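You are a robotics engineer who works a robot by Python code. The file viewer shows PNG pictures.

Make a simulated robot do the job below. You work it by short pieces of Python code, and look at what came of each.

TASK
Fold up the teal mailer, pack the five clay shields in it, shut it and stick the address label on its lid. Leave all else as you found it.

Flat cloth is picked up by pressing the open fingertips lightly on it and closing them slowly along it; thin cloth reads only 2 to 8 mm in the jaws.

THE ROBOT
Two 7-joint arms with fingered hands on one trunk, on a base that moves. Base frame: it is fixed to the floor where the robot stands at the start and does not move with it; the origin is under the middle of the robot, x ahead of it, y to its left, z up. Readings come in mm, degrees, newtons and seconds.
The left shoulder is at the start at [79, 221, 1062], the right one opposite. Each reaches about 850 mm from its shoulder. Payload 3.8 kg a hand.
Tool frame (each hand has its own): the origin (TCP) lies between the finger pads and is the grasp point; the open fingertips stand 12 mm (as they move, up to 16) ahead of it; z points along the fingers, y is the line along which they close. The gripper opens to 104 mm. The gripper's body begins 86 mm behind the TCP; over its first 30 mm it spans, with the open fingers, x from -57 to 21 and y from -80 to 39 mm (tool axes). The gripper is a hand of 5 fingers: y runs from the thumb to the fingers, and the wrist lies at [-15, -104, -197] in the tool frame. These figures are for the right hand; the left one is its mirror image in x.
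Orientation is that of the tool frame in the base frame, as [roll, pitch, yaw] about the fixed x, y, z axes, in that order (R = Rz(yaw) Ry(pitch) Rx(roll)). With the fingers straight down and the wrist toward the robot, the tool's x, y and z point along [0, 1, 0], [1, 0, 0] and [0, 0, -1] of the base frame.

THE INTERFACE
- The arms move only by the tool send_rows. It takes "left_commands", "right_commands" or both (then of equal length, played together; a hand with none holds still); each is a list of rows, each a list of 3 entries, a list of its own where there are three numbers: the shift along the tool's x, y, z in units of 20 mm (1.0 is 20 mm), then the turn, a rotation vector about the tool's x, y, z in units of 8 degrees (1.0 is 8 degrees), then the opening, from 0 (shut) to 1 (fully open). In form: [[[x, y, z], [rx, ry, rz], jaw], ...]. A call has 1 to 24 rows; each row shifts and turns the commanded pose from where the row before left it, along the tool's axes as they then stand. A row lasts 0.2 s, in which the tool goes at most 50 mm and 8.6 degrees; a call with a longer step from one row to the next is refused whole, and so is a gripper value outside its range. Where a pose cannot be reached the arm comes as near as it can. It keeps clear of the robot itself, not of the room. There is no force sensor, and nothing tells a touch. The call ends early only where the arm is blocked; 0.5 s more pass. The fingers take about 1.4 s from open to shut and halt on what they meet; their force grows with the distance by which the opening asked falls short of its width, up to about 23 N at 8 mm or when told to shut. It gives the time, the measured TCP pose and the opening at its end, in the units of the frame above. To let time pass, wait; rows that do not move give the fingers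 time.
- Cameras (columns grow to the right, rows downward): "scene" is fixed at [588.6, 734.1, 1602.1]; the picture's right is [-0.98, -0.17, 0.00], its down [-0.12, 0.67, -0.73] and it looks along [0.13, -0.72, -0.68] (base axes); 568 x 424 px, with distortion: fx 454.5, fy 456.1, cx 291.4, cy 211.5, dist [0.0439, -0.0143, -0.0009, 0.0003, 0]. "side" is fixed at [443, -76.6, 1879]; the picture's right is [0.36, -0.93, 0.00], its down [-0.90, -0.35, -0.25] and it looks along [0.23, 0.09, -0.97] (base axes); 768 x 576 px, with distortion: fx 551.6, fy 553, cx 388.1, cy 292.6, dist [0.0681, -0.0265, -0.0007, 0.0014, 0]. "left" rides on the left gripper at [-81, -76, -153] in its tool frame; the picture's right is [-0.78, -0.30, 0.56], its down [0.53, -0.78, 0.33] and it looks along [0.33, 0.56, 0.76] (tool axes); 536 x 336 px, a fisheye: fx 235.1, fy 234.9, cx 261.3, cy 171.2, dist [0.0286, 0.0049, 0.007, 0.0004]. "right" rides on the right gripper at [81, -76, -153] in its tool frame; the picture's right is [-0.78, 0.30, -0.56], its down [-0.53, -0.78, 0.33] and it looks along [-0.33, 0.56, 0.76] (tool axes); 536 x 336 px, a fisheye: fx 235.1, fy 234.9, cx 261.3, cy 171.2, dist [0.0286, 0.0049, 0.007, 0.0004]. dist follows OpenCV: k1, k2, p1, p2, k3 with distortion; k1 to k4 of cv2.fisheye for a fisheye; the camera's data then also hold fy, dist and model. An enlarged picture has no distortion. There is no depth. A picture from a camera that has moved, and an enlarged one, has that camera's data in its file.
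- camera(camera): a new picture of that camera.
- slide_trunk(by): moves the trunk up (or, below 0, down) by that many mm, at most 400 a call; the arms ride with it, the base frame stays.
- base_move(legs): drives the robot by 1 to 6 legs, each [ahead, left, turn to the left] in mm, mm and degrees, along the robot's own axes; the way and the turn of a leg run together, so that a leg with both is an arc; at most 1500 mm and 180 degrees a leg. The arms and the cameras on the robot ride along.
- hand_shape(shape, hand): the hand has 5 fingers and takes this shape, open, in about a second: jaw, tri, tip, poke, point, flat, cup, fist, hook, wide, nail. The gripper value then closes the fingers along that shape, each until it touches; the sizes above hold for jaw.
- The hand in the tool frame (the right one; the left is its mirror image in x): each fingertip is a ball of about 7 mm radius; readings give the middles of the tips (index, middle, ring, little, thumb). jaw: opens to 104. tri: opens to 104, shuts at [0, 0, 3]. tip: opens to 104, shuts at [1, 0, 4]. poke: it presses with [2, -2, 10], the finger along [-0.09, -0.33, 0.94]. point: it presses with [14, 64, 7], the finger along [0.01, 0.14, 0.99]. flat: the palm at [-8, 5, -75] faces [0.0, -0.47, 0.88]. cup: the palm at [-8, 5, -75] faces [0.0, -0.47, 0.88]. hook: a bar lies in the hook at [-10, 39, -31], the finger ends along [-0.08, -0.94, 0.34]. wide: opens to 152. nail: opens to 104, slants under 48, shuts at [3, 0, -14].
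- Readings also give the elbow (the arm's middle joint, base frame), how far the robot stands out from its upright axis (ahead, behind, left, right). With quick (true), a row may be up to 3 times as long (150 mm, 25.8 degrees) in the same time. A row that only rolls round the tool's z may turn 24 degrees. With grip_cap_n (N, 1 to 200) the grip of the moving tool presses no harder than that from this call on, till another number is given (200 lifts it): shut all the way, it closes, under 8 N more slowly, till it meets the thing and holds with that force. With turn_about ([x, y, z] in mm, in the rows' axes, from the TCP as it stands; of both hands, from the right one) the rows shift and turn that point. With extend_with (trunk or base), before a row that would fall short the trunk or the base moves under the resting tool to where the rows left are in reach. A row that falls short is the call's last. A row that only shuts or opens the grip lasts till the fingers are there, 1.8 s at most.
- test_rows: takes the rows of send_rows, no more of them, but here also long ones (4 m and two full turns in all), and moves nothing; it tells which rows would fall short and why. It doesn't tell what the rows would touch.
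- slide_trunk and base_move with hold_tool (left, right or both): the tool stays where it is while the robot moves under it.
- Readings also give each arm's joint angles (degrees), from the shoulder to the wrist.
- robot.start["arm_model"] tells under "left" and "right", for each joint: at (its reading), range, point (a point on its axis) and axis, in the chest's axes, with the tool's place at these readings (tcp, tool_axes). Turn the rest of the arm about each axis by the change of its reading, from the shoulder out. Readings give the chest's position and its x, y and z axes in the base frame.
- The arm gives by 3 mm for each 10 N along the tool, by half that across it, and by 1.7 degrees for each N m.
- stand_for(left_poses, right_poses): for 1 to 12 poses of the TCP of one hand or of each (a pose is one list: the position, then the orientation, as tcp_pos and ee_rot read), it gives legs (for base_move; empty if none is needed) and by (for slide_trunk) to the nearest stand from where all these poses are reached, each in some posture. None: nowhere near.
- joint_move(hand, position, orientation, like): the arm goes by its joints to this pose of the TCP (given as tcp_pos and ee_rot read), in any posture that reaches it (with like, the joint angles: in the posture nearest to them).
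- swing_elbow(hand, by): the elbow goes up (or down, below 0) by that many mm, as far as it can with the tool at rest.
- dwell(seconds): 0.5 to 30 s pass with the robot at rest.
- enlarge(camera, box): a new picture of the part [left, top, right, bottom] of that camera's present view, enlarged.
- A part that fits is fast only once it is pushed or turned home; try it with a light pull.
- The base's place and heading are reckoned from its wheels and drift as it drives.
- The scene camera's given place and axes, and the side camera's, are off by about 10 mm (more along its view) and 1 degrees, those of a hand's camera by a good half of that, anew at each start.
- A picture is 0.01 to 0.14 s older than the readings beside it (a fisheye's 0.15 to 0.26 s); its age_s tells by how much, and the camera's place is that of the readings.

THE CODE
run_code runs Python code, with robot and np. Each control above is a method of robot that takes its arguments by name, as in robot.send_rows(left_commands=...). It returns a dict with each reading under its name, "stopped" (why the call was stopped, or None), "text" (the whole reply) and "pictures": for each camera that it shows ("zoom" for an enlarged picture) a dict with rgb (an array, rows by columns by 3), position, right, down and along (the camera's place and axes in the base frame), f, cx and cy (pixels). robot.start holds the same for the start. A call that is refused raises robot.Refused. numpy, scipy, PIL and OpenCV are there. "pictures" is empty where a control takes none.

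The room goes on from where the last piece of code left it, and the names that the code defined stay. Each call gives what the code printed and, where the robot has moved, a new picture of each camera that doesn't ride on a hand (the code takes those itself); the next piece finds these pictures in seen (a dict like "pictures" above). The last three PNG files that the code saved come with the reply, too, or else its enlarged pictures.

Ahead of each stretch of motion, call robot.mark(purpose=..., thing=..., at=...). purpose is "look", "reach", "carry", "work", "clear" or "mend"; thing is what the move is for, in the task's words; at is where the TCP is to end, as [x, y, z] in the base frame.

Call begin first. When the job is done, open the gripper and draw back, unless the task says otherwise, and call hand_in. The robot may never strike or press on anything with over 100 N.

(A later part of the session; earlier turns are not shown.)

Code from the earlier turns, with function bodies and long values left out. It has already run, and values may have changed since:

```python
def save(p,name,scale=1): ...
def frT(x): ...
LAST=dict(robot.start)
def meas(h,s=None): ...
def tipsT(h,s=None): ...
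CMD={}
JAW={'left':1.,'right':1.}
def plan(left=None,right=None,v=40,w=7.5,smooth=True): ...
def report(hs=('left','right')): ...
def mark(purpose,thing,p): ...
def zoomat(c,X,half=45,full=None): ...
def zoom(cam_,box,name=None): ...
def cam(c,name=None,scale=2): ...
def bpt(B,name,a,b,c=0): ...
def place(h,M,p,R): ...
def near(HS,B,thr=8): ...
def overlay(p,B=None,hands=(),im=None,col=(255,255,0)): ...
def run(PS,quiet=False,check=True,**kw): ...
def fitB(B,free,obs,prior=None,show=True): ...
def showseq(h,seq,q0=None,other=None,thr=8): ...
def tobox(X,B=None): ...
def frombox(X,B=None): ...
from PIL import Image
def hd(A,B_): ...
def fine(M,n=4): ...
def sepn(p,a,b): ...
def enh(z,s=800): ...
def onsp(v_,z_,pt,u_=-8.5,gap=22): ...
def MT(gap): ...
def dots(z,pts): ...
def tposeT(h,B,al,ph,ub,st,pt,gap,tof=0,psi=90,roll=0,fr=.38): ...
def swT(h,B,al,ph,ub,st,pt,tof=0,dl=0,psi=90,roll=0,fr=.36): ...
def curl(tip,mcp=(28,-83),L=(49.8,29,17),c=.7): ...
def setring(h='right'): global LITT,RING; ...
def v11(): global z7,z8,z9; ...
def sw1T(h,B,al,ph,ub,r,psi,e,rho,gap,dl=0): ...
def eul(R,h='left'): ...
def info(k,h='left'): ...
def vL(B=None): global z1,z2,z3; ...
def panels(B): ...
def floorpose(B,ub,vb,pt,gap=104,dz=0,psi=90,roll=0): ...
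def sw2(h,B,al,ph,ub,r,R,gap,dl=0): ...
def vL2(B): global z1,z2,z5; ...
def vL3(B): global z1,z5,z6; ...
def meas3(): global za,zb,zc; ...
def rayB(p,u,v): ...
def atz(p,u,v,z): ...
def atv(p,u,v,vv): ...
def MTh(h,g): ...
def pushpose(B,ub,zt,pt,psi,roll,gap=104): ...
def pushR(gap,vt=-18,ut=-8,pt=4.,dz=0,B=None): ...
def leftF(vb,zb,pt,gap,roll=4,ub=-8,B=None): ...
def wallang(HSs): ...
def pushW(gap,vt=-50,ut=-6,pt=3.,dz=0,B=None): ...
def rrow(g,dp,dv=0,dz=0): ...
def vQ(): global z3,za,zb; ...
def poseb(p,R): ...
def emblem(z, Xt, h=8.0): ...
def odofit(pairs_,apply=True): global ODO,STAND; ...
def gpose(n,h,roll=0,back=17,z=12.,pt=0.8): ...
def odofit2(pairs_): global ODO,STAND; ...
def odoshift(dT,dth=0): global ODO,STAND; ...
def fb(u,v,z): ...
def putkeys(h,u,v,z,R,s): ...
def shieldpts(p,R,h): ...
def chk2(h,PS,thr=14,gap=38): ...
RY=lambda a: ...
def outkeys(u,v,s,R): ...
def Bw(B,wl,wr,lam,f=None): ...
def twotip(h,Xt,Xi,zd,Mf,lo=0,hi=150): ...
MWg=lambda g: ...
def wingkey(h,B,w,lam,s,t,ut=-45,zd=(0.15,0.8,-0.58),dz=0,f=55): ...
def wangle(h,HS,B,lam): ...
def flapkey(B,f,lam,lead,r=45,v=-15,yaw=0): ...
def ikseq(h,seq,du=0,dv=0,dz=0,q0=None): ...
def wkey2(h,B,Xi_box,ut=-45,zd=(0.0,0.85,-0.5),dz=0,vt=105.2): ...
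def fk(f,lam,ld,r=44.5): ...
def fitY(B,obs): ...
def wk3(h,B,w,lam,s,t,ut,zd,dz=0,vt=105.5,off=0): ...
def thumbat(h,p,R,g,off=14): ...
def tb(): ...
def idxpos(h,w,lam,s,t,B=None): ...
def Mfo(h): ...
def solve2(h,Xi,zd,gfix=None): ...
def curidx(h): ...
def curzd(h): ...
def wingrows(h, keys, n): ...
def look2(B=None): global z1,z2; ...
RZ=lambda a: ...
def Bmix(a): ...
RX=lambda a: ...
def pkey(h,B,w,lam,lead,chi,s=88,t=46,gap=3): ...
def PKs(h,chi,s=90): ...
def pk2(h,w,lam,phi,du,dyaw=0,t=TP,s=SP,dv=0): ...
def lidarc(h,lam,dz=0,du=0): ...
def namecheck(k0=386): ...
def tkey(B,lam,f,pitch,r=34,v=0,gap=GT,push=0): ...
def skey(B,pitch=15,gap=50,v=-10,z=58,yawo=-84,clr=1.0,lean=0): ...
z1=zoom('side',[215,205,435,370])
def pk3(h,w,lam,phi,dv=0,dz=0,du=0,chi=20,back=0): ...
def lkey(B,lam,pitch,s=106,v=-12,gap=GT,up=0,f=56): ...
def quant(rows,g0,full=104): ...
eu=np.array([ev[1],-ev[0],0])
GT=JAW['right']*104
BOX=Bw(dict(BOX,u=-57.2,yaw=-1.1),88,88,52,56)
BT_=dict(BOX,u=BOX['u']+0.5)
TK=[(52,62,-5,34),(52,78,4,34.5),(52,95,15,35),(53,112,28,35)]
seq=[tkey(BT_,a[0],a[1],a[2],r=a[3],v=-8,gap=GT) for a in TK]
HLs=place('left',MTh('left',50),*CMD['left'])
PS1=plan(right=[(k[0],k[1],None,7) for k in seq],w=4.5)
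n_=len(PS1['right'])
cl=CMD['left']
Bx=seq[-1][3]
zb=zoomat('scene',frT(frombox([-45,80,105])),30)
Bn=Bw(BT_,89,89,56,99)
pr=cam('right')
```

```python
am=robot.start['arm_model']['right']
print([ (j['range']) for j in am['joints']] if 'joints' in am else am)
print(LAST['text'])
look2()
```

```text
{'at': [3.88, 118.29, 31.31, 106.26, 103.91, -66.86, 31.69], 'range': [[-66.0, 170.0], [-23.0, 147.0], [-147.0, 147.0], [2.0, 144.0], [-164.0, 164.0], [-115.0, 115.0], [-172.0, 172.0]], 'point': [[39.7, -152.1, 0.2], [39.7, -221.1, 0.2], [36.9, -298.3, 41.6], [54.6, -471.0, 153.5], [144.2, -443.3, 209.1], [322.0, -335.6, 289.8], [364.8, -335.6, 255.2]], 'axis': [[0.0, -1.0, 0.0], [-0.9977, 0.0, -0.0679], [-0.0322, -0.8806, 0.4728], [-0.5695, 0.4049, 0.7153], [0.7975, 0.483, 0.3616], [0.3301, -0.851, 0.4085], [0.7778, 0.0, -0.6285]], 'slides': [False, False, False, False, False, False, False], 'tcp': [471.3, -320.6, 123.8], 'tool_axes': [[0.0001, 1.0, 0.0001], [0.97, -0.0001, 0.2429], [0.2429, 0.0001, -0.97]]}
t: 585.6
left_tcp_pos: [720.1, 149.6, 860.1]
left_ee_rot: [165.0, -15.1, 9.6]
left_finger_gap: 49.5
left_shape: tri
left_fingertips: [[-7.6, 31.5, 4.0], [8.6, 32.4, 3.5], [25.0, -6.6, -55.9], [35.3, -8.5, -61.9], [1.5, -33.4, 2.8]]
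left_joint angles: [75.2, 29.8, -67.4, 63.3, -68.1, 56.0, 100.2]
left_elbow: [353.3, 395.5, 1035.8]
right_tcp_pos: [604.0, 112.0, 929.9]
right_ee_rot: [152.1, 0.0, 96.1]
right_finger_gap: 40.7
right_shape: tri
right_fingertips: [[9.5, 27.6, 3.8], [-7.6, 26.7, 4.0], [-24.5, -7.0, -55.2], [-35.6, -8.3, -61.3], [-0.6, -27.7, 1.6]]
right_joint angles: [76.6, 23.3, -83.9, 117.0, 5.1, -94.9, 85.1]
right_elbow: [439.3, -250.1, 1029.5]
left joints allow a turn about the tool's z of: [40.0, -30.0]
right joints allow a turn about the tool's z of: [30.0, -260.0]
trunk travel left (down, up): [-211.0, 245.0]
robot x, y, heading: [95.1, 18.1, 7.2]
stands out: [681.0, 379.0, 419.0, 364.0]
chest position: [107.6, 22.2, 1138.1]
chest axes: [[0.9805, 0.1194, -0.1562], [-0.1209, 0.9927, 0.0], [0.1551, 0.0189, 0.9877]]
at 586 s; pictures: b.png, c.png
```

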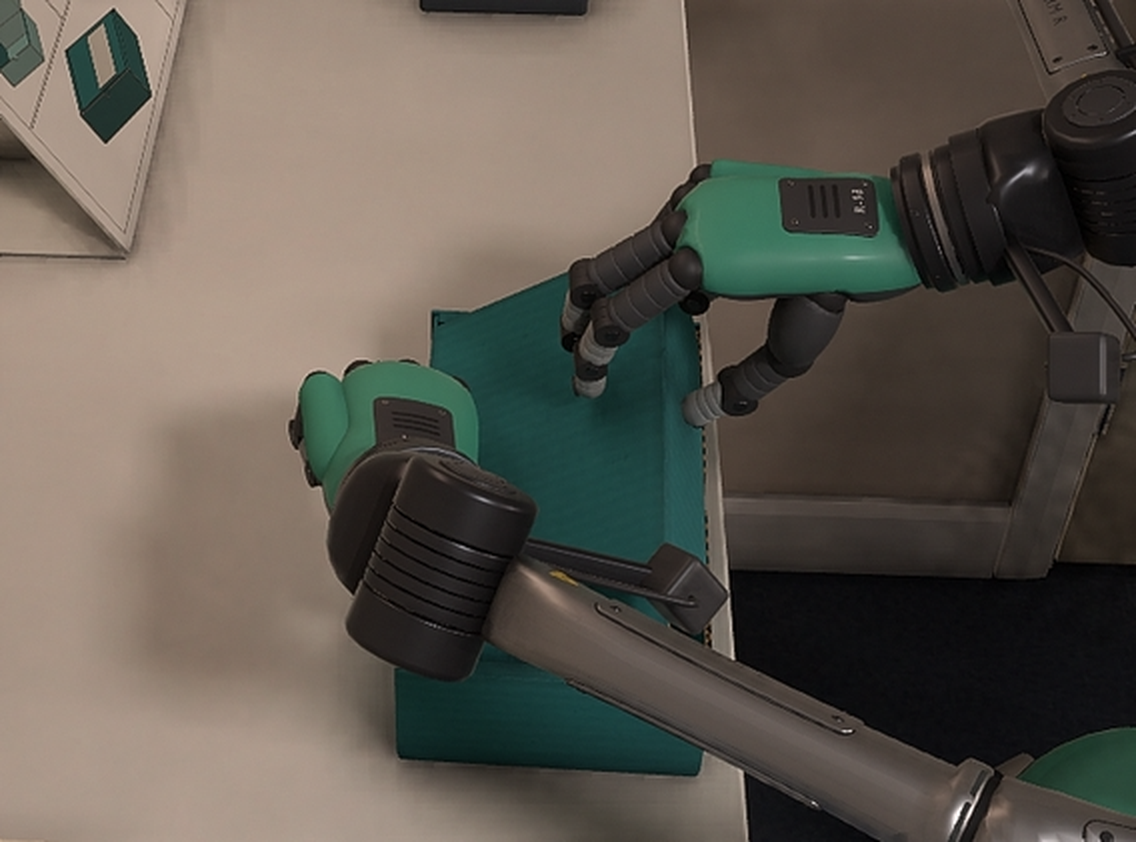

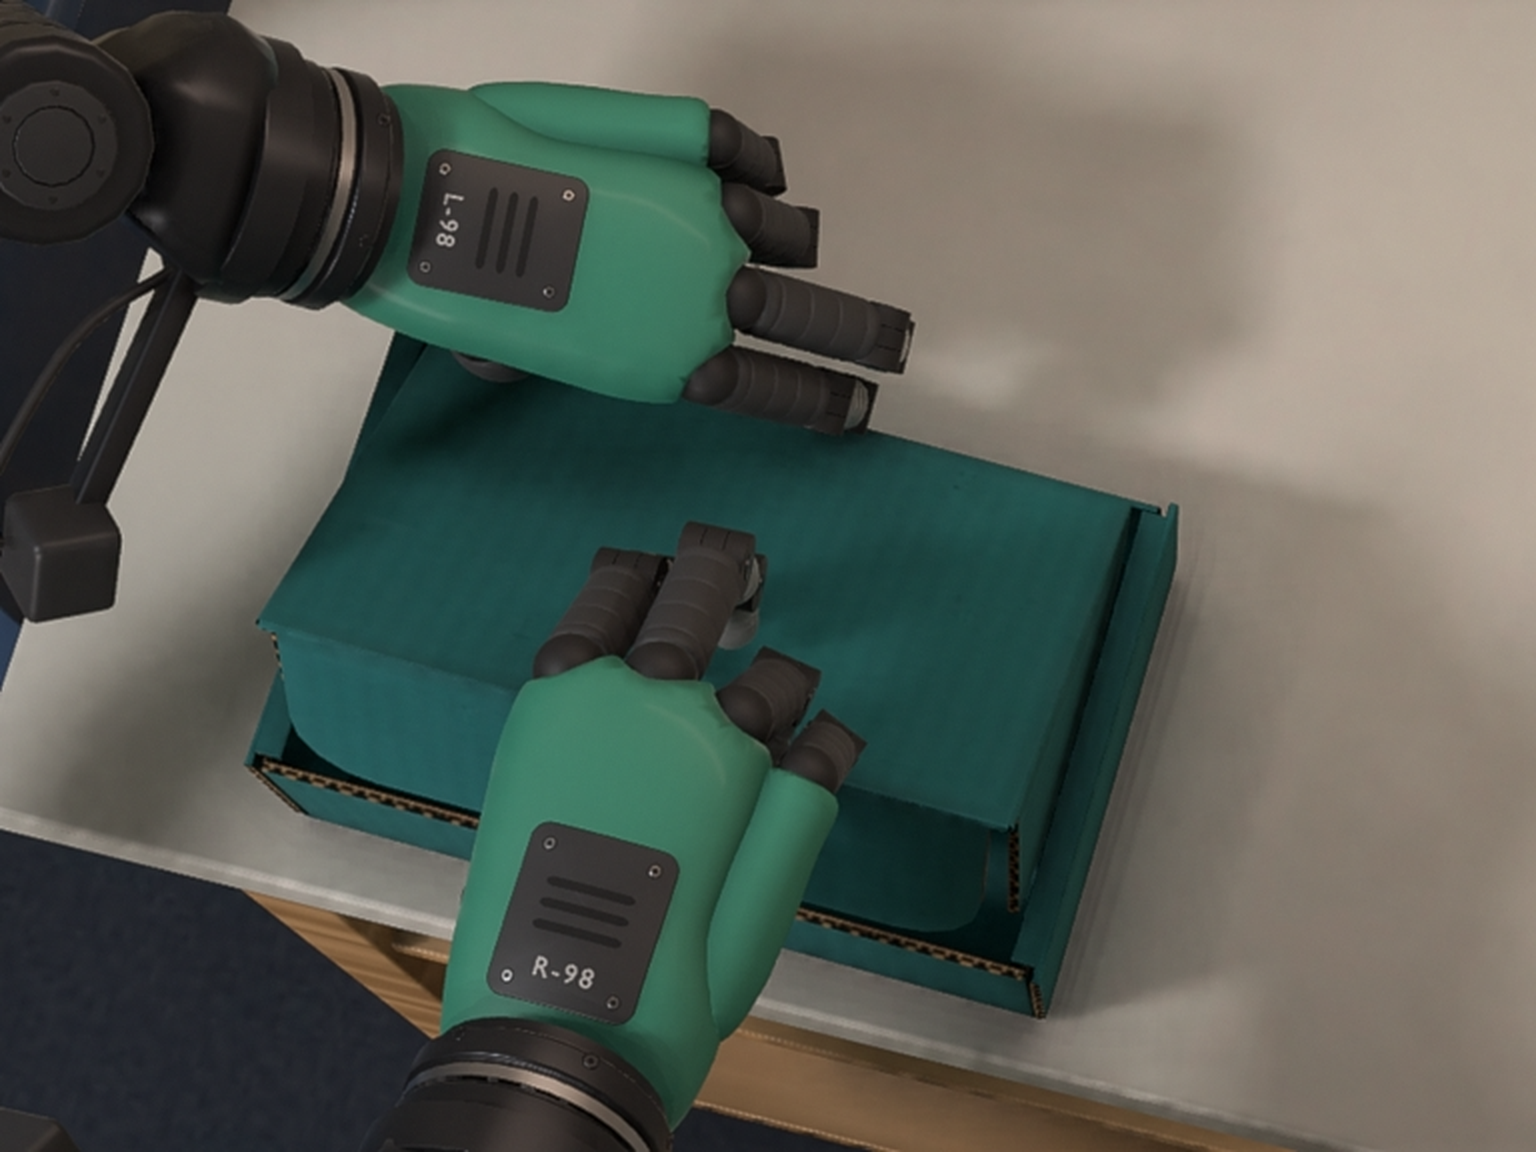

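```python
obs=[(z1,'lid',263.5,97.5,129,311.5,-1.2),(z1,'lid',263.5,-97.5,506,414.5,-1.2),(z1,'tuck',324.5,-72,455,465.5,-1.2),(z1,'outR',68,-176.5,588,253,-1.2),(z1,'outL',-68,176.5,122.5,383,-1.2),(z1,'outR',-68,-108,523,507,-1.2)]
Bf=fitB(Bw(BT_,89,89,56,99),['u','v','yaw','lid','tuck'],obs)
print('lam',Bf['lid']+Bf['back']-90)
for r_ in (0,35,61): print(r_,tobox(bpt(Bf,'tuck',263.5+r_,-8,0),Bf))
# distance thumb tip to flap plane
Tt=panels(Bf)['tuck'][0];print(np.linalg.inv(Tt)@np.r_[tipsT('right')[4],1])
Tl_=panels(Bf)['lid'][0];print([np.linalg.inv(Tl_)@np.r_[tipsT('right')[i],1] for i in (0,1)])
z3=zoom('right',[70,110,330,336]);Image.fromarray(overlay(z3,Bf)).resize((z3['rgb'].shape[1]*3,z3['rgb'].shape[0]*3),Image.LANCZOS).save('a.png')
z4=zoom('left',[0,0,536,336]);pl=cam('left');Image.fromarray(pl['rgb']).resize((1072,672),Image.LANCZOS).save('b.png')
z5=zoom('scene',[305,195,365,295]);Image.fromarray(np.hstack([enh(z5['rgb']) if False else z5['rgb'],overlay(z5,Bf)])).resize((z5['rgb'].shape[1]*4,z5['rgb'].shape[0]*2),Image.LANCZOS).save('c.png')
```

```text
{'u': -55.7, 'v': 42.7, 'yaw': -1.5, 'lid': 56.4, 'tuck': 102.4} res [ 0.7  0.3 -0.  -0.2 -2.2 -0.3 -0.1 -0.9  0.7 -0.  -0.1  1.9]
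lam 57.205758597174736
0 [[-43.5  -8.  138.2]]
35 [[-55.7  -8.  105.4]]
61 [[-64.7  -8.   81. ]]
[290.8  -6.5  -8.3   1. ]
[array([236.8,   3.8, -18.7,   1. ]), array([237. , -13.3, -17.9,   1. ])]
at 586 s; pictures: a.png, b.png
```

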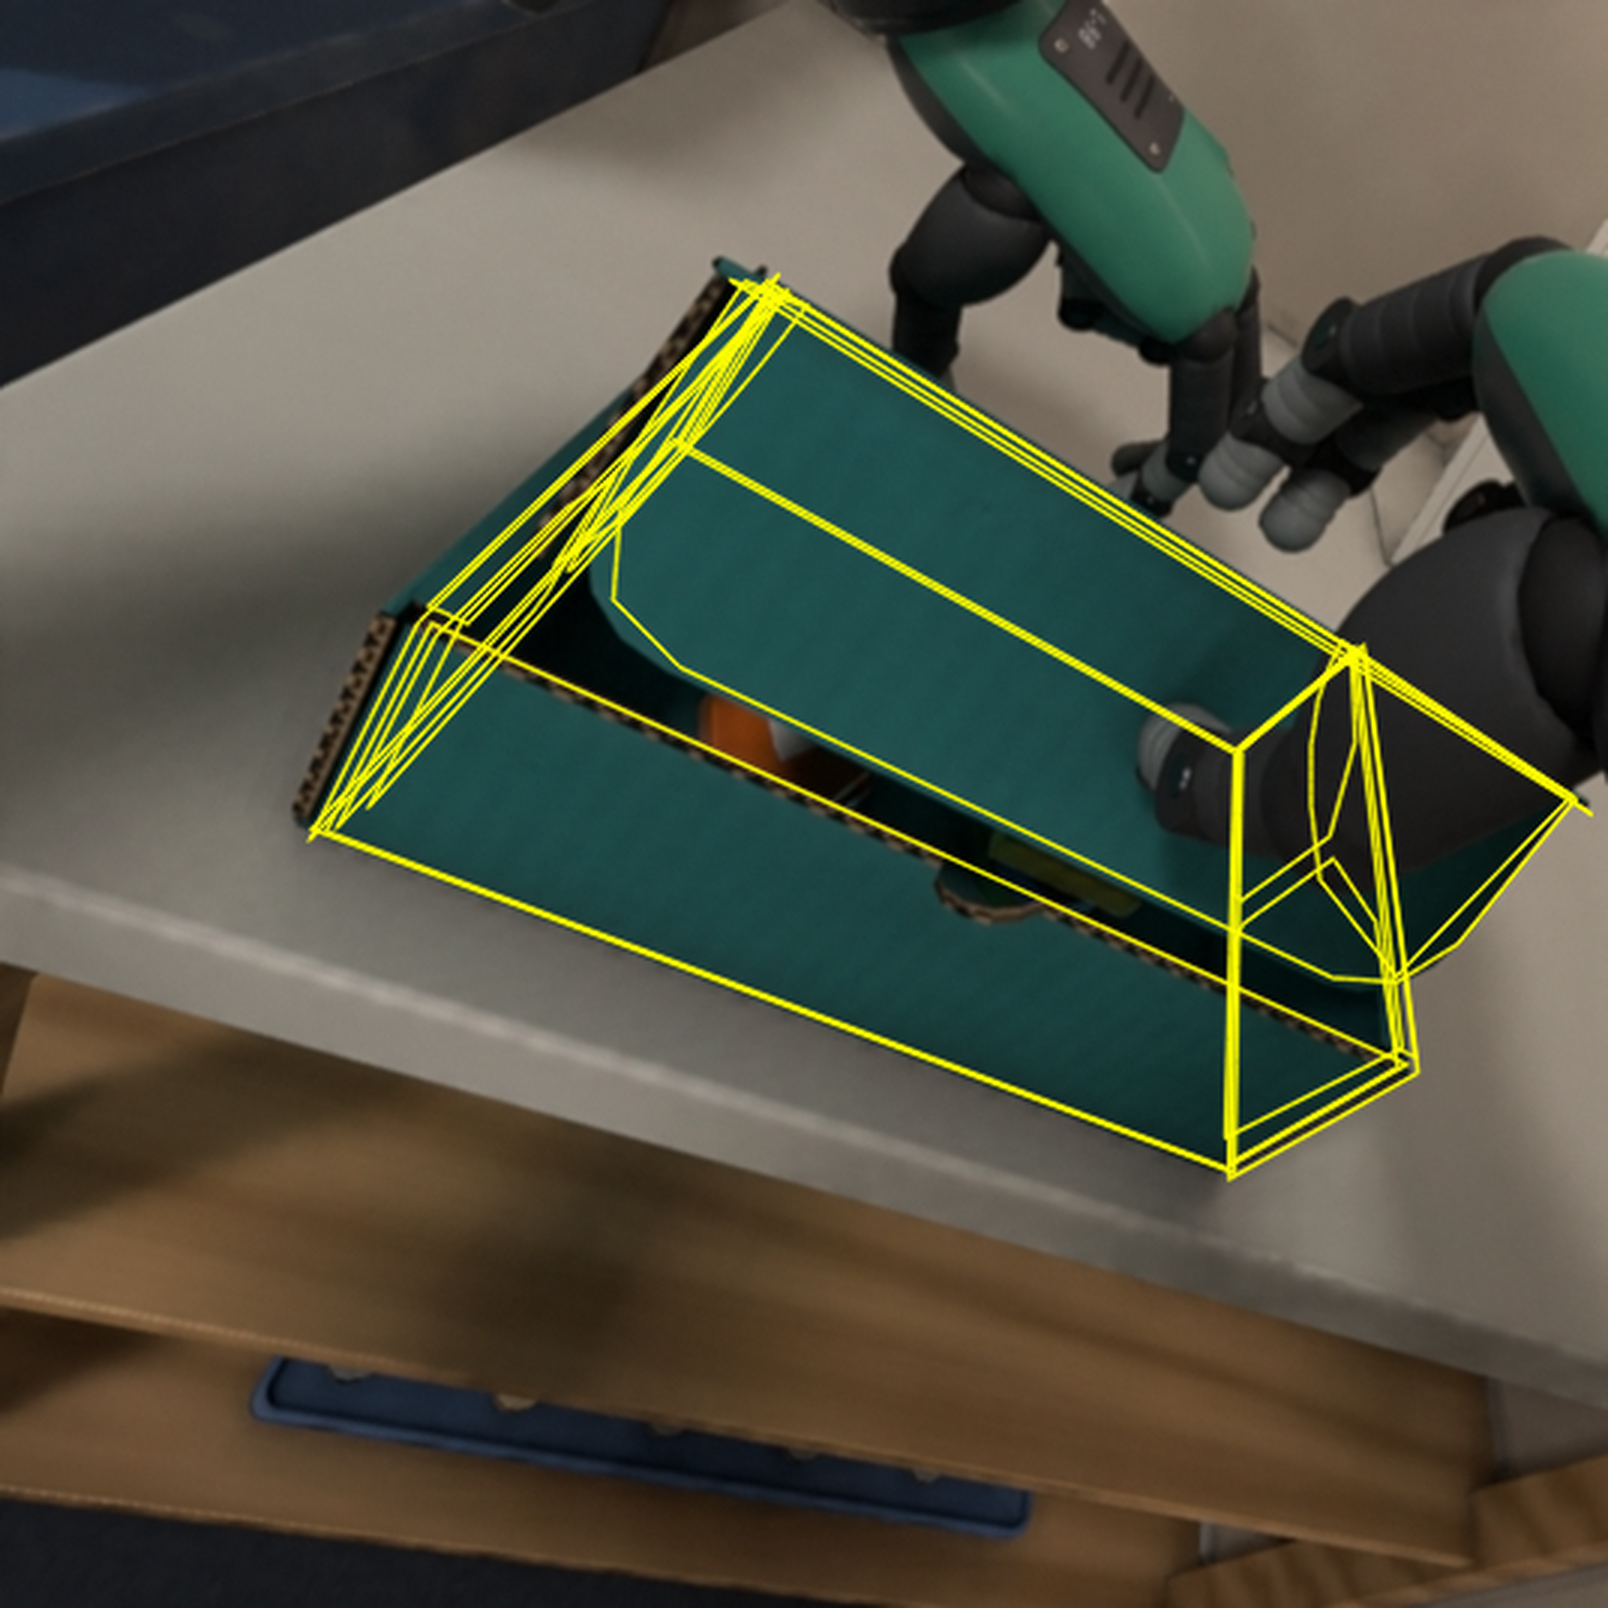

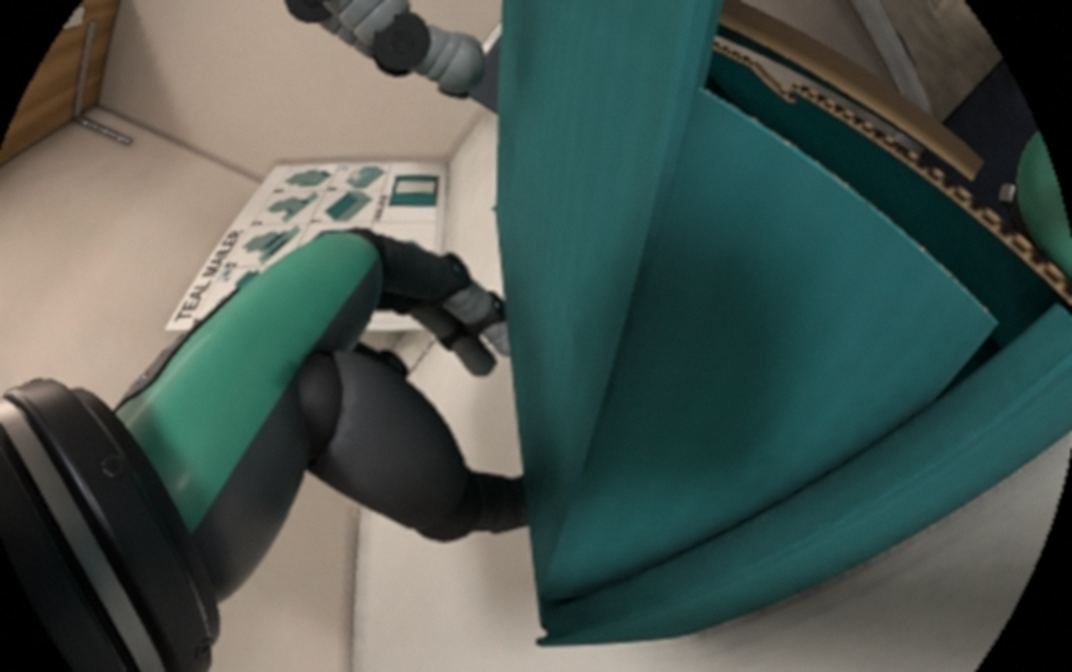

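```python
BT2=dict(BT_,u=-56.0,v=43.5,yaw=-1.3)
Mg=MTh('right',GT)
th_cmd=CMD['right'][0]+CMD['right'][1]@Mg['thumb'][-1,:3];th_act=tipsT('right')[4]
OFF=th_cmd-th_act;print('offset',OFF)
hingeP=bpt(Bw(BT2,89,89,57,102),'lid',133.5,-7,0);print('hinge',hingeP,'D',np.linalg.norm((th_act-hingeP)[[0,2]]))
def tk2(lam,f,pitch,r=27.3,off=OFF):
    p,R,M,Bx=tkey(BT2,lam,f,pitch,r=r,v=-7,gap=GT,push=0.4)
    o=RY(-(lam-57))@off
    return p+o,R,M,Bx,o
for lam,f,pitch in [(57,102.4,28),(58.5,108,28),(63,108,30),(67,107,32),(70.5,105,34)]:
    p,R,M,Bx,o=tk2(lam,f,pitch);HS=place('right',fine(M,2),p-o,R)
    th=p-o+R@M['thumb'][-1,:3]
    print(lam,f,pitch,'cmd',p.round(1),'thumb',th.round(1),'D',np.linalg.norm((th-hingeP)[[0,2]]).round(1),'tip',tobox(bpt(Bx,'tuck',324.5,0,0),Bx).round(1),near(HS,Bx,12))
print(CMD['right'][0],RY(-10)@eu)
```

```text
offset [ 4.2 -0.4 -1.1]
hinge [ 9.6 35.  67.8] D 134.90982004892456
57 102.4 28 cmd [-89.1  36.9 130.4] thumb [-116.8   37.9  116. ] D 135.2 tip [[-64.7  -0.   81.5]] {'thumb/tuck': -0.2, 'middle/lid': 10.7, 'index/lid': 10.8}
58.5 108 28 cmd [-87.9  36.9 125.6] thumb [-115.7   37.9  111.1] D 132.5 tip [[-59.3  -0.   76.4]] {'thumb/tuck': -0.2, 'middle/lid': 9.9, 'index/lid': 10.0}
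63 108 30 cmd [-91.4  37.  116.8] thumb [-118.7   37.9  101.1] D 132.5 tip [[-59.6   0.   66.6]] {'thumb/tuck': -0.2, 'middle/lid': 8.5, 'index/lid': 8.6}
67 107 32 cmd [-94.4  37.  109.1] thumb [-121.1   38.    92.3] D 133.0 tip [[-60.3  -0.   57.9]] {'thumb/tuck': -0.2, 'middle/lid': 7.4, 'index/lid': 7.5}
70.5 105 34 cmd [-97.2  37.1 102.4] thumb [-123.3   38.    84.6] D 134.0 tip [[-61.6   0.   50.4]] {'thumb/tuck': -0.2, 'middle/lid': 6.6, 'index/lid': 6.7, 'thumb/front': 8.6}
[-88.9  36.8 129.9] [ 1.  -0.   0.2]
at 586 s; pictures: none, as the robot has not moved
```

```python
k1=tk2(59.5,108.5,28)
mark('work','tuck flap of the teal mailer',k1[0])
PS=plan(right=[(k1[0],k1[1],JAW['right'],3)])
print(len(PS['right']))
run(PS);report(('left',))
look2()
th=tipsT('right')[4];print('D',np.linalg.norm((th-hingeP)[[0,2]]))
```

```text
3
right tcp [-92.4  36.  124.6] err [-4.  -0.8  1.2] rot err [-0.1  0.4  0.2] gap 39.9 q [ 76.  24. -84. 117.   5. -94.  85.] elbow [-298. -302.  227.]
   tips [[-66.0, 45.1, 134.0], [-67.0, 28.0, 133.4], [-124.6, 12.2, 170.3], [-128.8, 1.2, 175.1], [-115.7, 36.1, 109.0]]
left tcp [27.2 60.4 59.9] err [ 0.2 -0.6  2.1] rot err [-0.2 -0.   0.3] gap 49.6 q [ 75.  30. -67.  63. -68.  56. 100.] elbow [-306.  351.  236.]
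   tips [[19.1, 28.8, 63.3], [35.5, 28.5, 67.0], [36.9, 81.6, 116.9], [45.4, 85.4, 124.7], [30.3, 92.1, 49.3]]
D 131.9118565042566
at 587 s; pictures: scene, side, b.png, c.png
```

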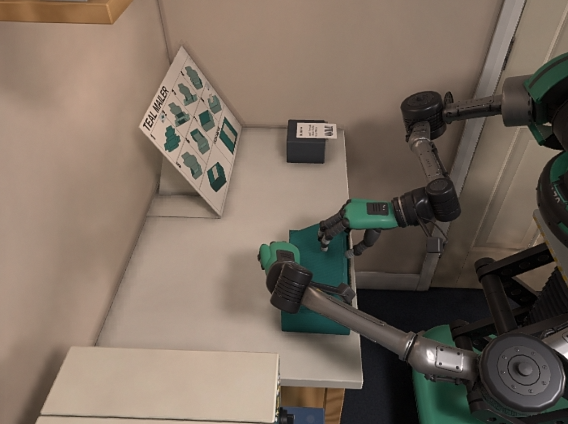

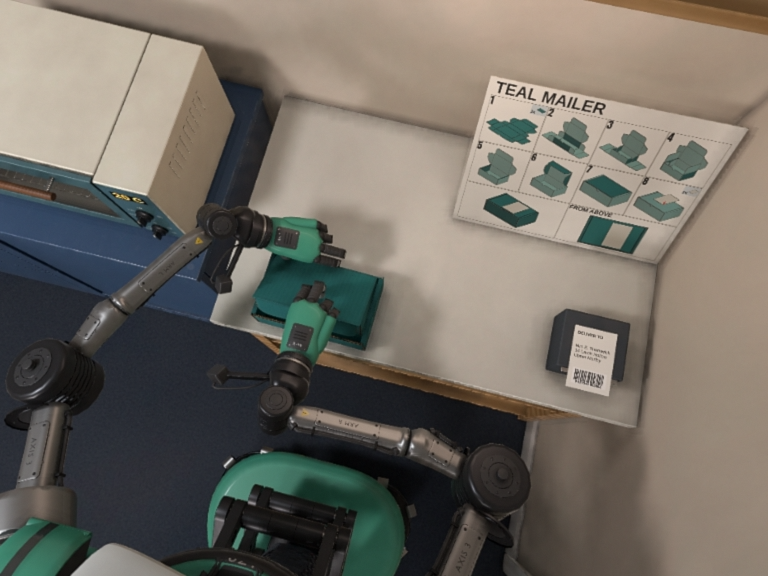

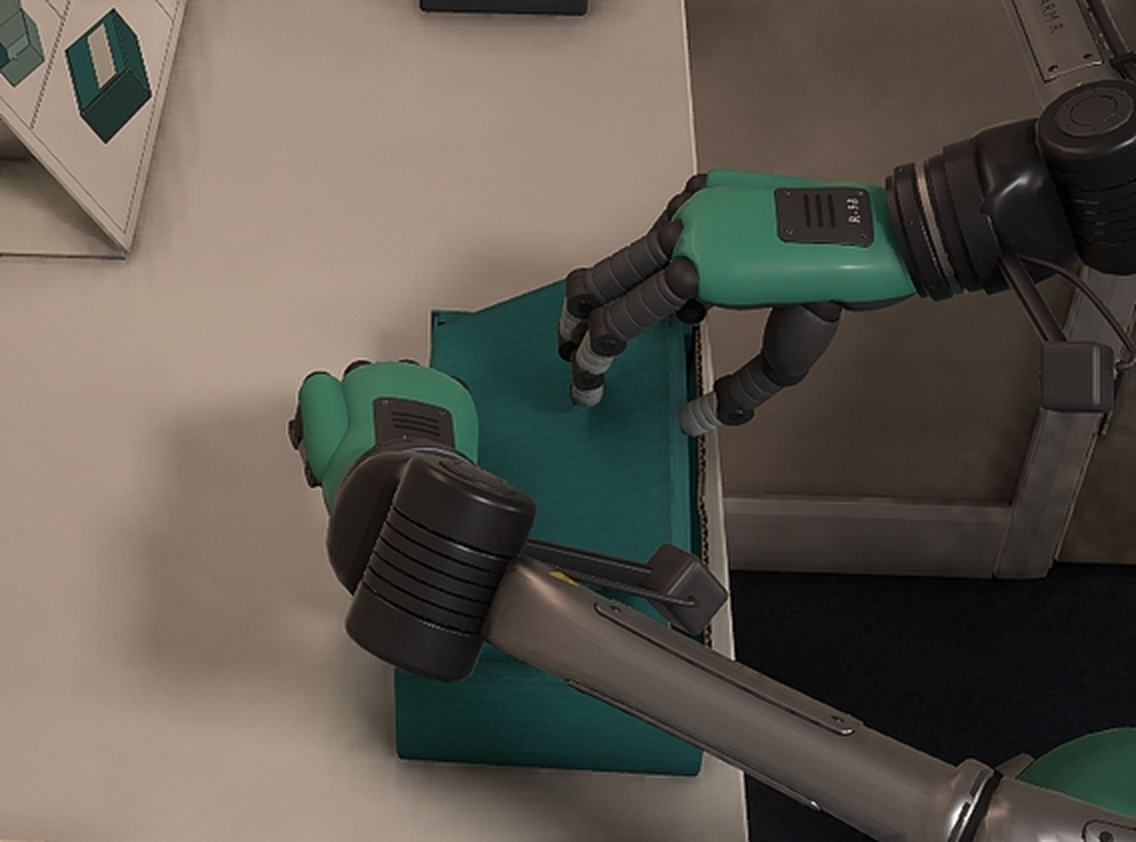

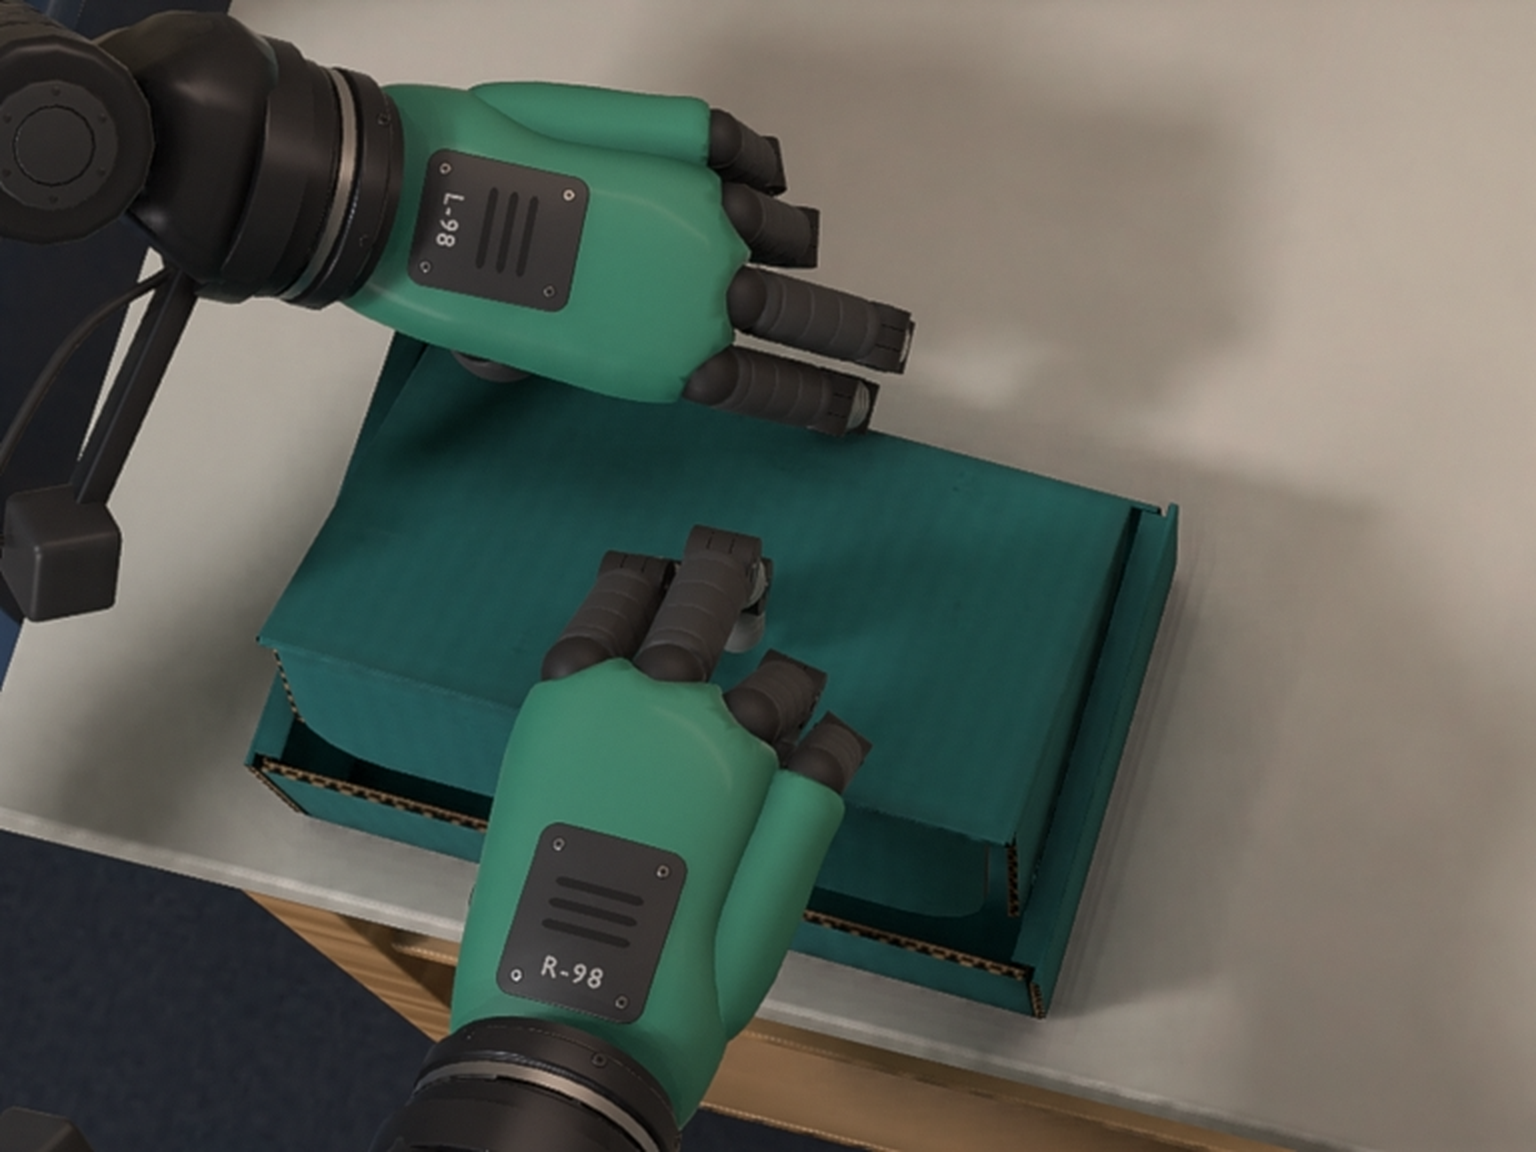

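```python
HL=place('left',fine(MTh('left',50),2),*meas('left'))
for lam in (60,70,80,90): print(lam,near(HL,Bw(BT2,89,89,lam,100),25))
ks=[tk2(63,108.5,29),tk2(67,107.5,30),tk2(70.5,105.5,31)]
for k in ks:
    HS=place('right',fine(k[2],2),k[0]-k[4],k[1]);print(near(HS,k[3],12),hd(HS,HL))
mark('work','tuck flap of the teal mailer',ks[-1][0])
PS=plan(right=[(k[0],k[1],JAW['right'],5) for k in ks]);print(len(PS['right']))
run(PS);report(('left',))
look2()
th=tipsT('right')[4];print('D',np.linalg.norm((th-hingeP)[[0,2]]))
```

```text
60 {'index/back': -1.3, 'index/lid': -1.3, 'thumb/back': -0.4, 'thumb/lid': -0.4, 'middle/back': 16.8, 'middle/lid': 16.8}
70 {'index/lid': -1.3, 'index/back': -1.3, 'thumb/lid': -0.4, 'thumb/back': -0.4, 'middle/lid': 16.8, 'middle/back': 16.8}
80 {'index/back': -1.3, 'index/lid': -1.3, 'thumb/back': -0.4, 'thumb/lid': -0.4, 'middle/back': 16.8, 'middle/lid': 16.8}
90 {'index/lid': -1.3, 'index/back': -1.3, 'thumb/lid': -0.4, 'thumb/back': -0.4, 'middle/lid': 16.8, 'middle/back': 16.8}
{'thumb/tuck': -0.2, 'middle/lid': 8.0, 'index/lid': 8.1} 42.79925192495211
{'thumb/tuck': -0.2, 'middle/lid': 6.3, 'index/lid': 6.4} 45.995705680750476
{'thumb/tuck': -0.2, 'middle/lid': 4.7, 'index/lid': 4.9, 'thumb/front': 8.5} 49.66337483751833
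6
right tcp [-99.3  37.8 101.2] err [-3.2  0.8  0. ] rot err [ 0.   0.3 -0.2] gap 38.3 q [ 74.  24. -89. 117.  -2. -94.  89.] elbow [-306. -302.  217.]
   tips [[-73.4, 46.7, 112.0], [-73.7, 28.9, 111.5], [-134.1, 14.2, 145.1], [-138.6, 3.2, 149.7], [-121.9, 38.4, 83.5]]
left tcp [27.3 60.3 60. ] err [ 0.2 -0.7  2.2] rot err [-0.3 -0.   0.4] gap 49.4 q [ 75.  30. -67.  64. -68.  56. 100.] elbow [-306.  353.  234.]
   tips [[19.0, 27.2, 62.2], [35.7, 28.4, 67.1], [37.0, 81.7, 116.9], [45.4, 85.4, 124.7], [30.3, 92.0, 49.4]]
D 132.43503270459914
at 588 s; pictures: scene, side, b.png, c.png
```

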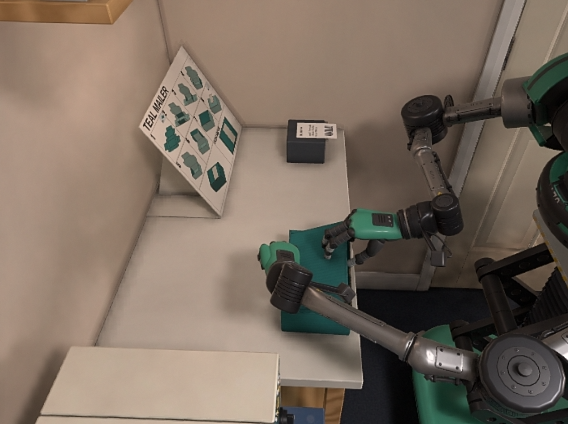

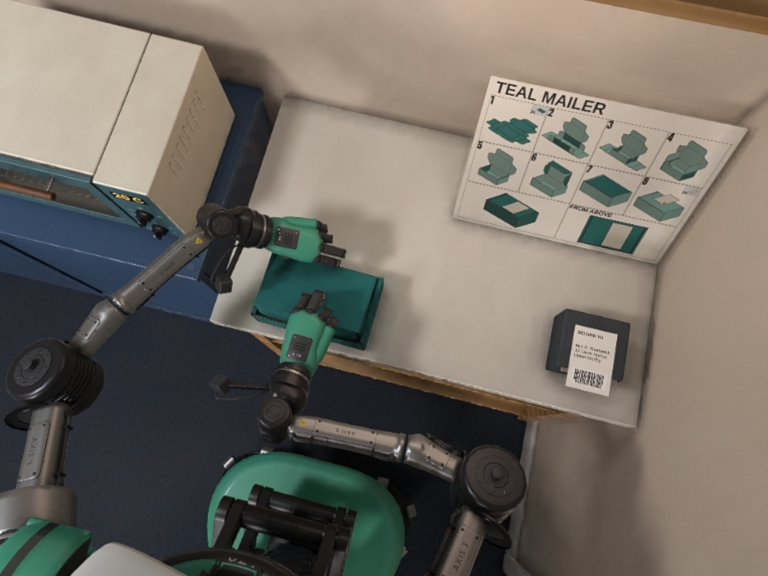

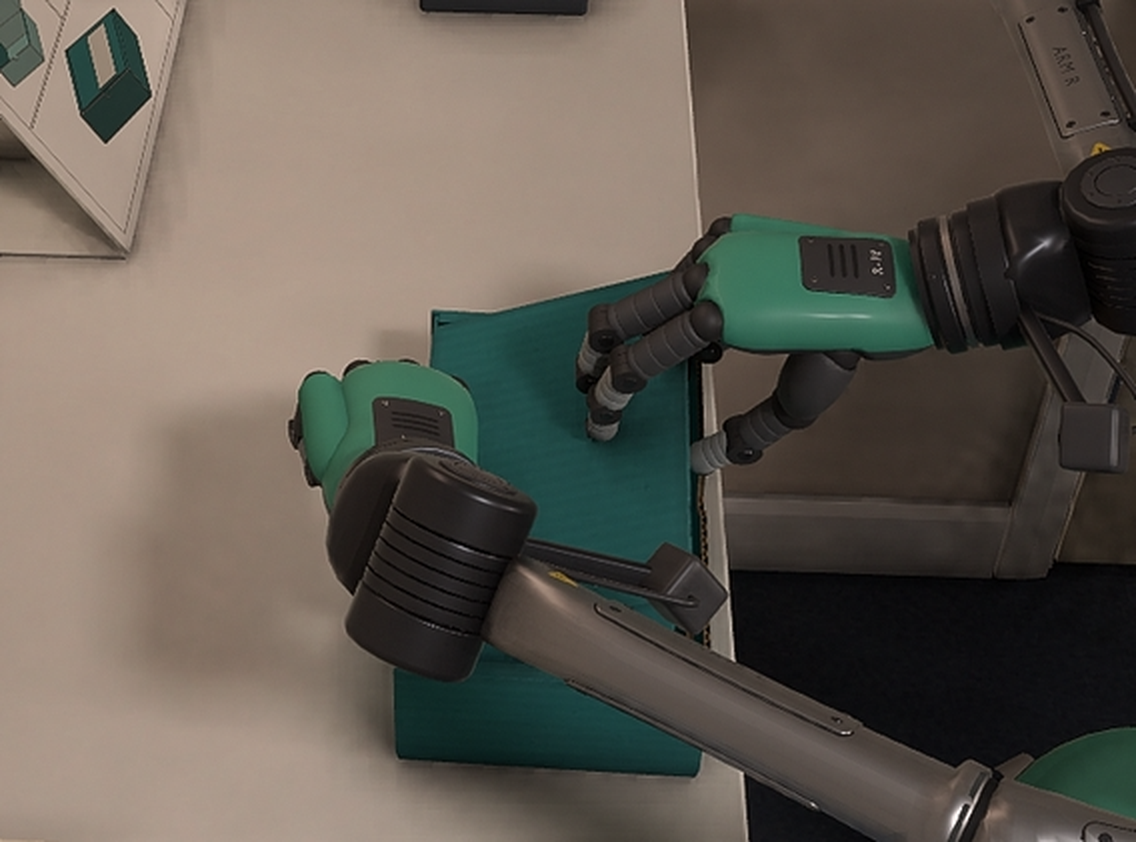

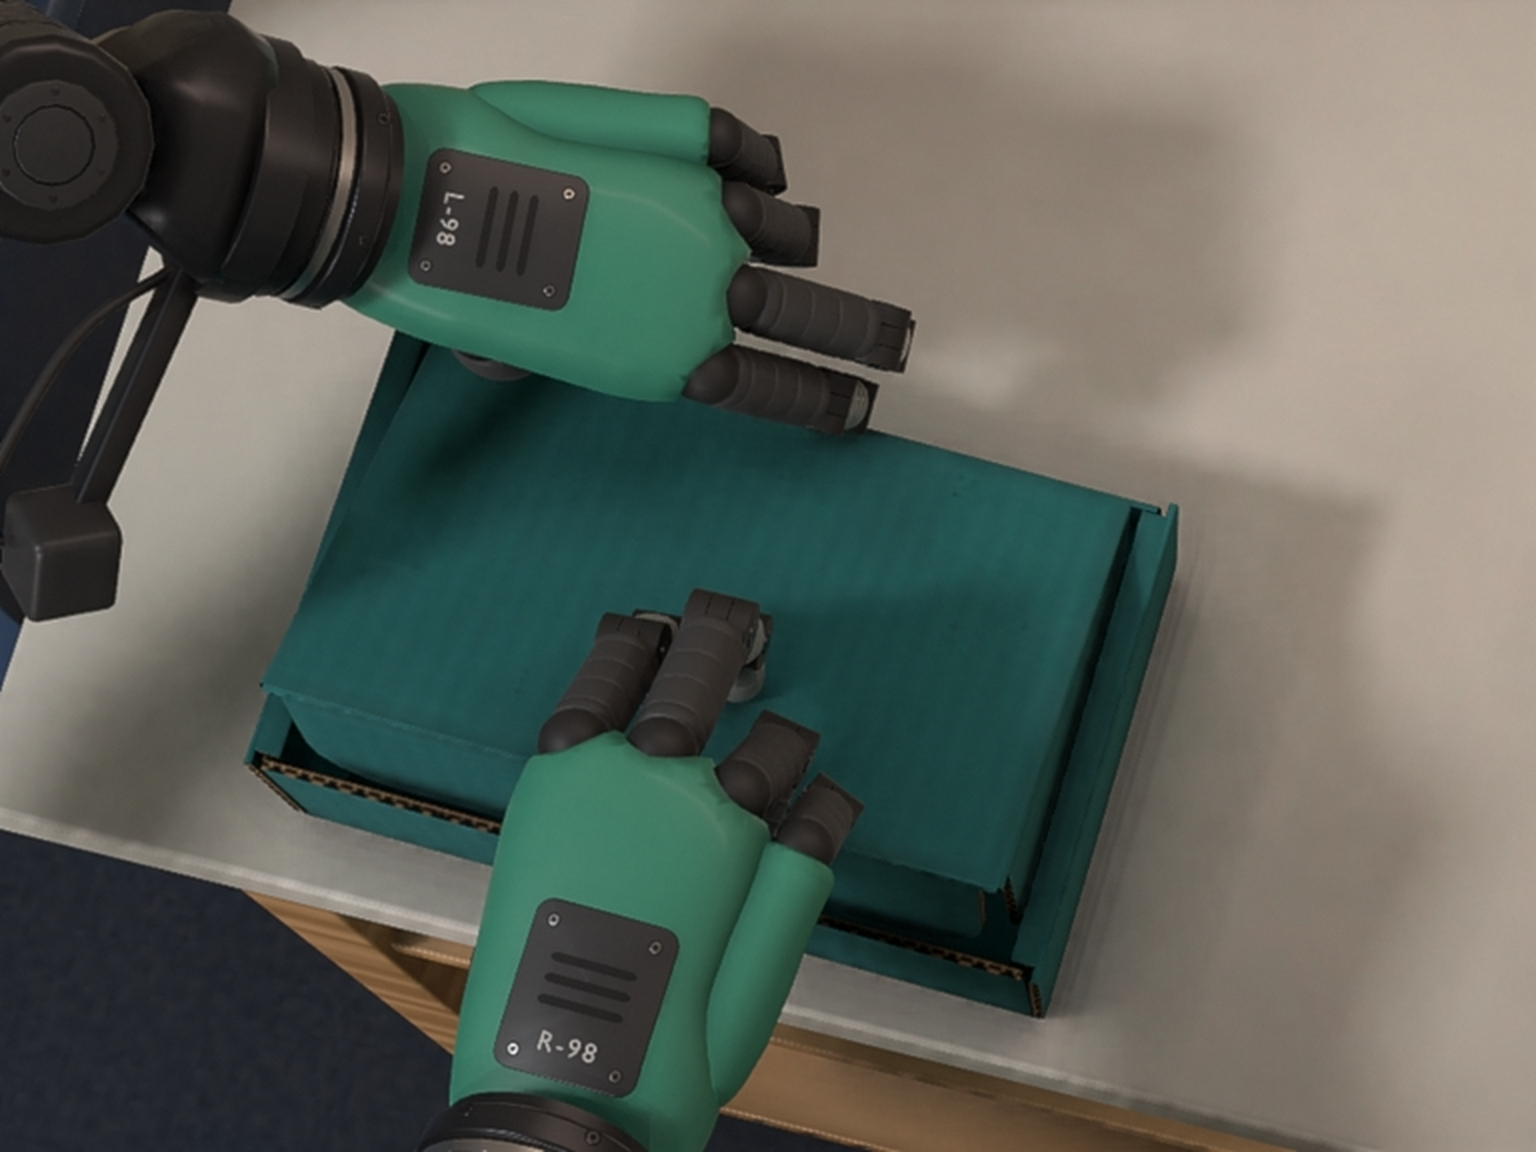

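```python
obs=[(z1,'lid',263.5,97.5,130.5,342.5,-1.2),(z1,'lid',263.5,-97.5,502,446,-1.2)]
Bf=fitB(Bw(BT2,89,89,70,105),['lid'],obs)
Tl_=panels(Bf)['lid'][0];print([np.linalg.inv(Tl_)@np.r_[tipsT('right')[i],1] for i in (0,1)])
z3=zoom('right',[70,110,330,336]);Image.fromarray(z3['rgb']).resize((z3['rgb'].shape[1]*2,z3['rgb'].shape[0]*2),Image.LANCZOS).save('a.png')
for lam,pitch,f in [(71.5,22,101),(76,12,99),(83,6,95),(90,4,90)]:
    p,R,M,Bx=lkey(BT2,lam,pitch,s=97,v=-6,f=f);HS=place('right',fine(M,2),p,R)
    print(lam,pitch,p.round(1),(p+R@M['thumb'][-1,:3]).round(1),near(HS,Bx,15),round(hd(HS,HL),1))
```

```text
{'lid': 67.0} res [ 0.3  0.8 -1.  -1.3]
[array([227.3,   2.8,  -9.5,   1. ]), array([227. , -15. ,  -9.1,   1. ])]
71.5 22 [-106.1   38.8  100.2] [-131.1   39.4   87.3] {'middle/lid': 0.2, 'index/lid': 0.3, 'thumb/tuck': 6.0, 'thumb/front': 12.9} 49.1
76 12 [-109.6   38.9   97.8] [-136.5   39.5   89.4] {'middle/lid': 0.2, 'index/lid': 0.3, 'thumb/tuck': 10.5, 'thumb/lid': 13.8} 43.6
83 6 [-112.8   39.    89.2] [-140.4   39.6   83.6] {'middle/lid': 0.2, 'index/lid': 0.3, 'thumb/tuck': 12.5, 'thumb/lid': 12.5} 42.6
90 4 [-114.6   39.    78.4] [-142.3   39.7   73.8] {'middle/lid': 0.2, 'index/lid': 0.3, 'thumb/front': 12.0, 'thumb/lid': 14.3, 'thumb/tuck': 14.3} 44.2
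at 588 s; pictures: a.png
```

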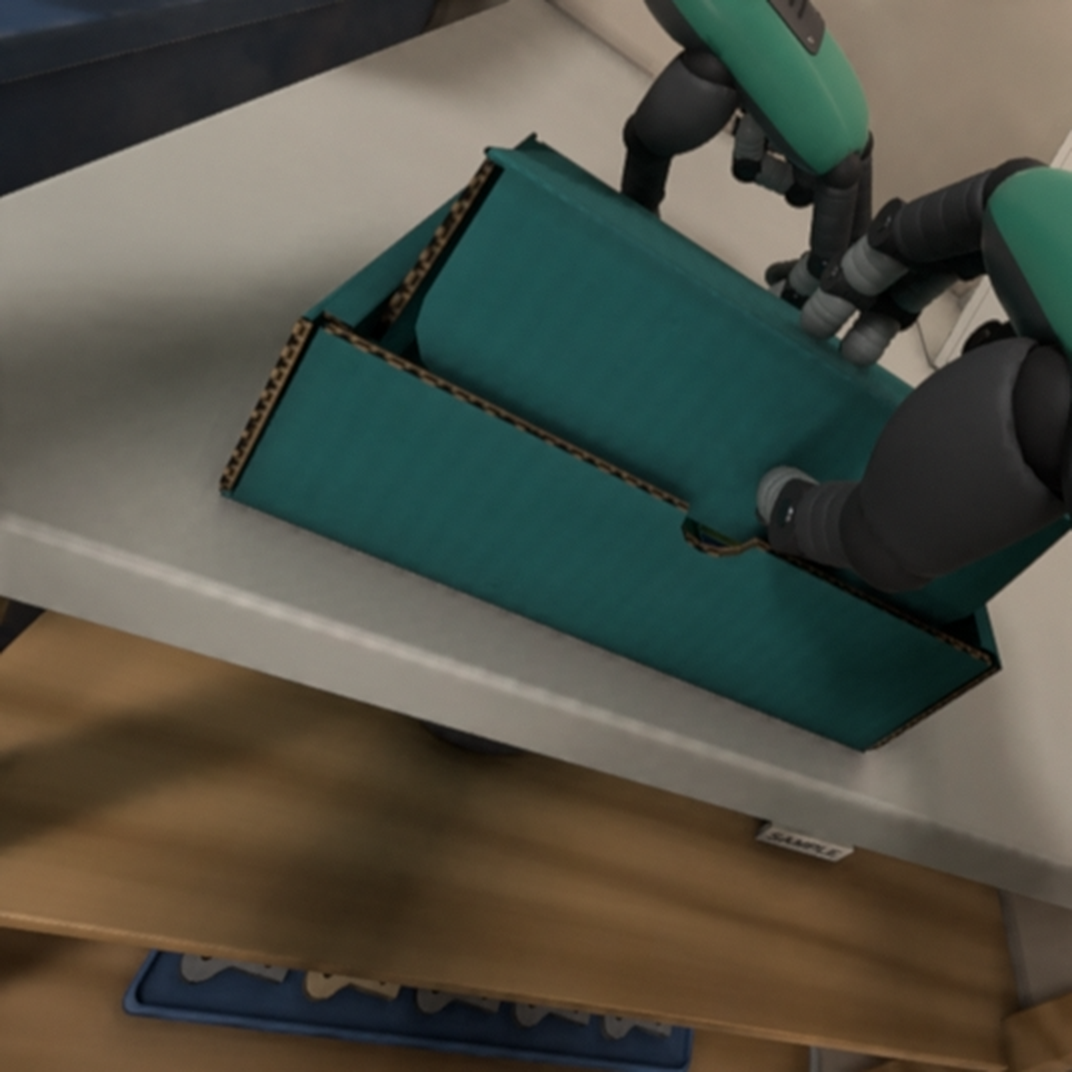

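```python
ks=[lkey(BT2,lam,pitch,s=95,v=-6,f=f) for lam,pitch,f in [(71.5,24,101),(76,14,99),(83,8,95),(89,5,90)]]
keys=[(k[0],k[1],JAW['right'],8) for k in ks]
mark('work','lid of the teal mailer',ks[-1][0])
PS=plan(right=keys,w=5);print(len(PS['right']))
run(PS);report(('left',))
look2()
```

```text
7
right tcp [-113.6   38.8   78.2] err [-1.2 -0.2 -1.3] rot err [-0.1  0.   0. ] gap 39.9 q [ 74.  21. -77. 110.  26. -94.  79.] elbow [-300. -292.  218.]
   tips [[-85.5, 47.1, 76.7], [-89.1, 29.6, 76.6], [-125.9, 14.6, 132.6], [-128.0, 3.6, 138.6], [-141.4, 39.5, 73.3]]
left tcp [26.3 62.5 58.2] err [-0.7  1.6  0.4] rot err [-0.3 -0.1 -0.1] gap 49.4 q [ 75.  30. -67.  64. -68.  56. 100.] elbow [-306.  353.  234.]
   tips [[18.7, 28.7, 61.1], [34.5, 30.6, 65.3], [36.1, 83.8, 115.2], [44.6, 87.5, 123.0], [29.6, 94.2, 47.6]]
at 590 s; pictures: scene, side, b.png, c.png
```

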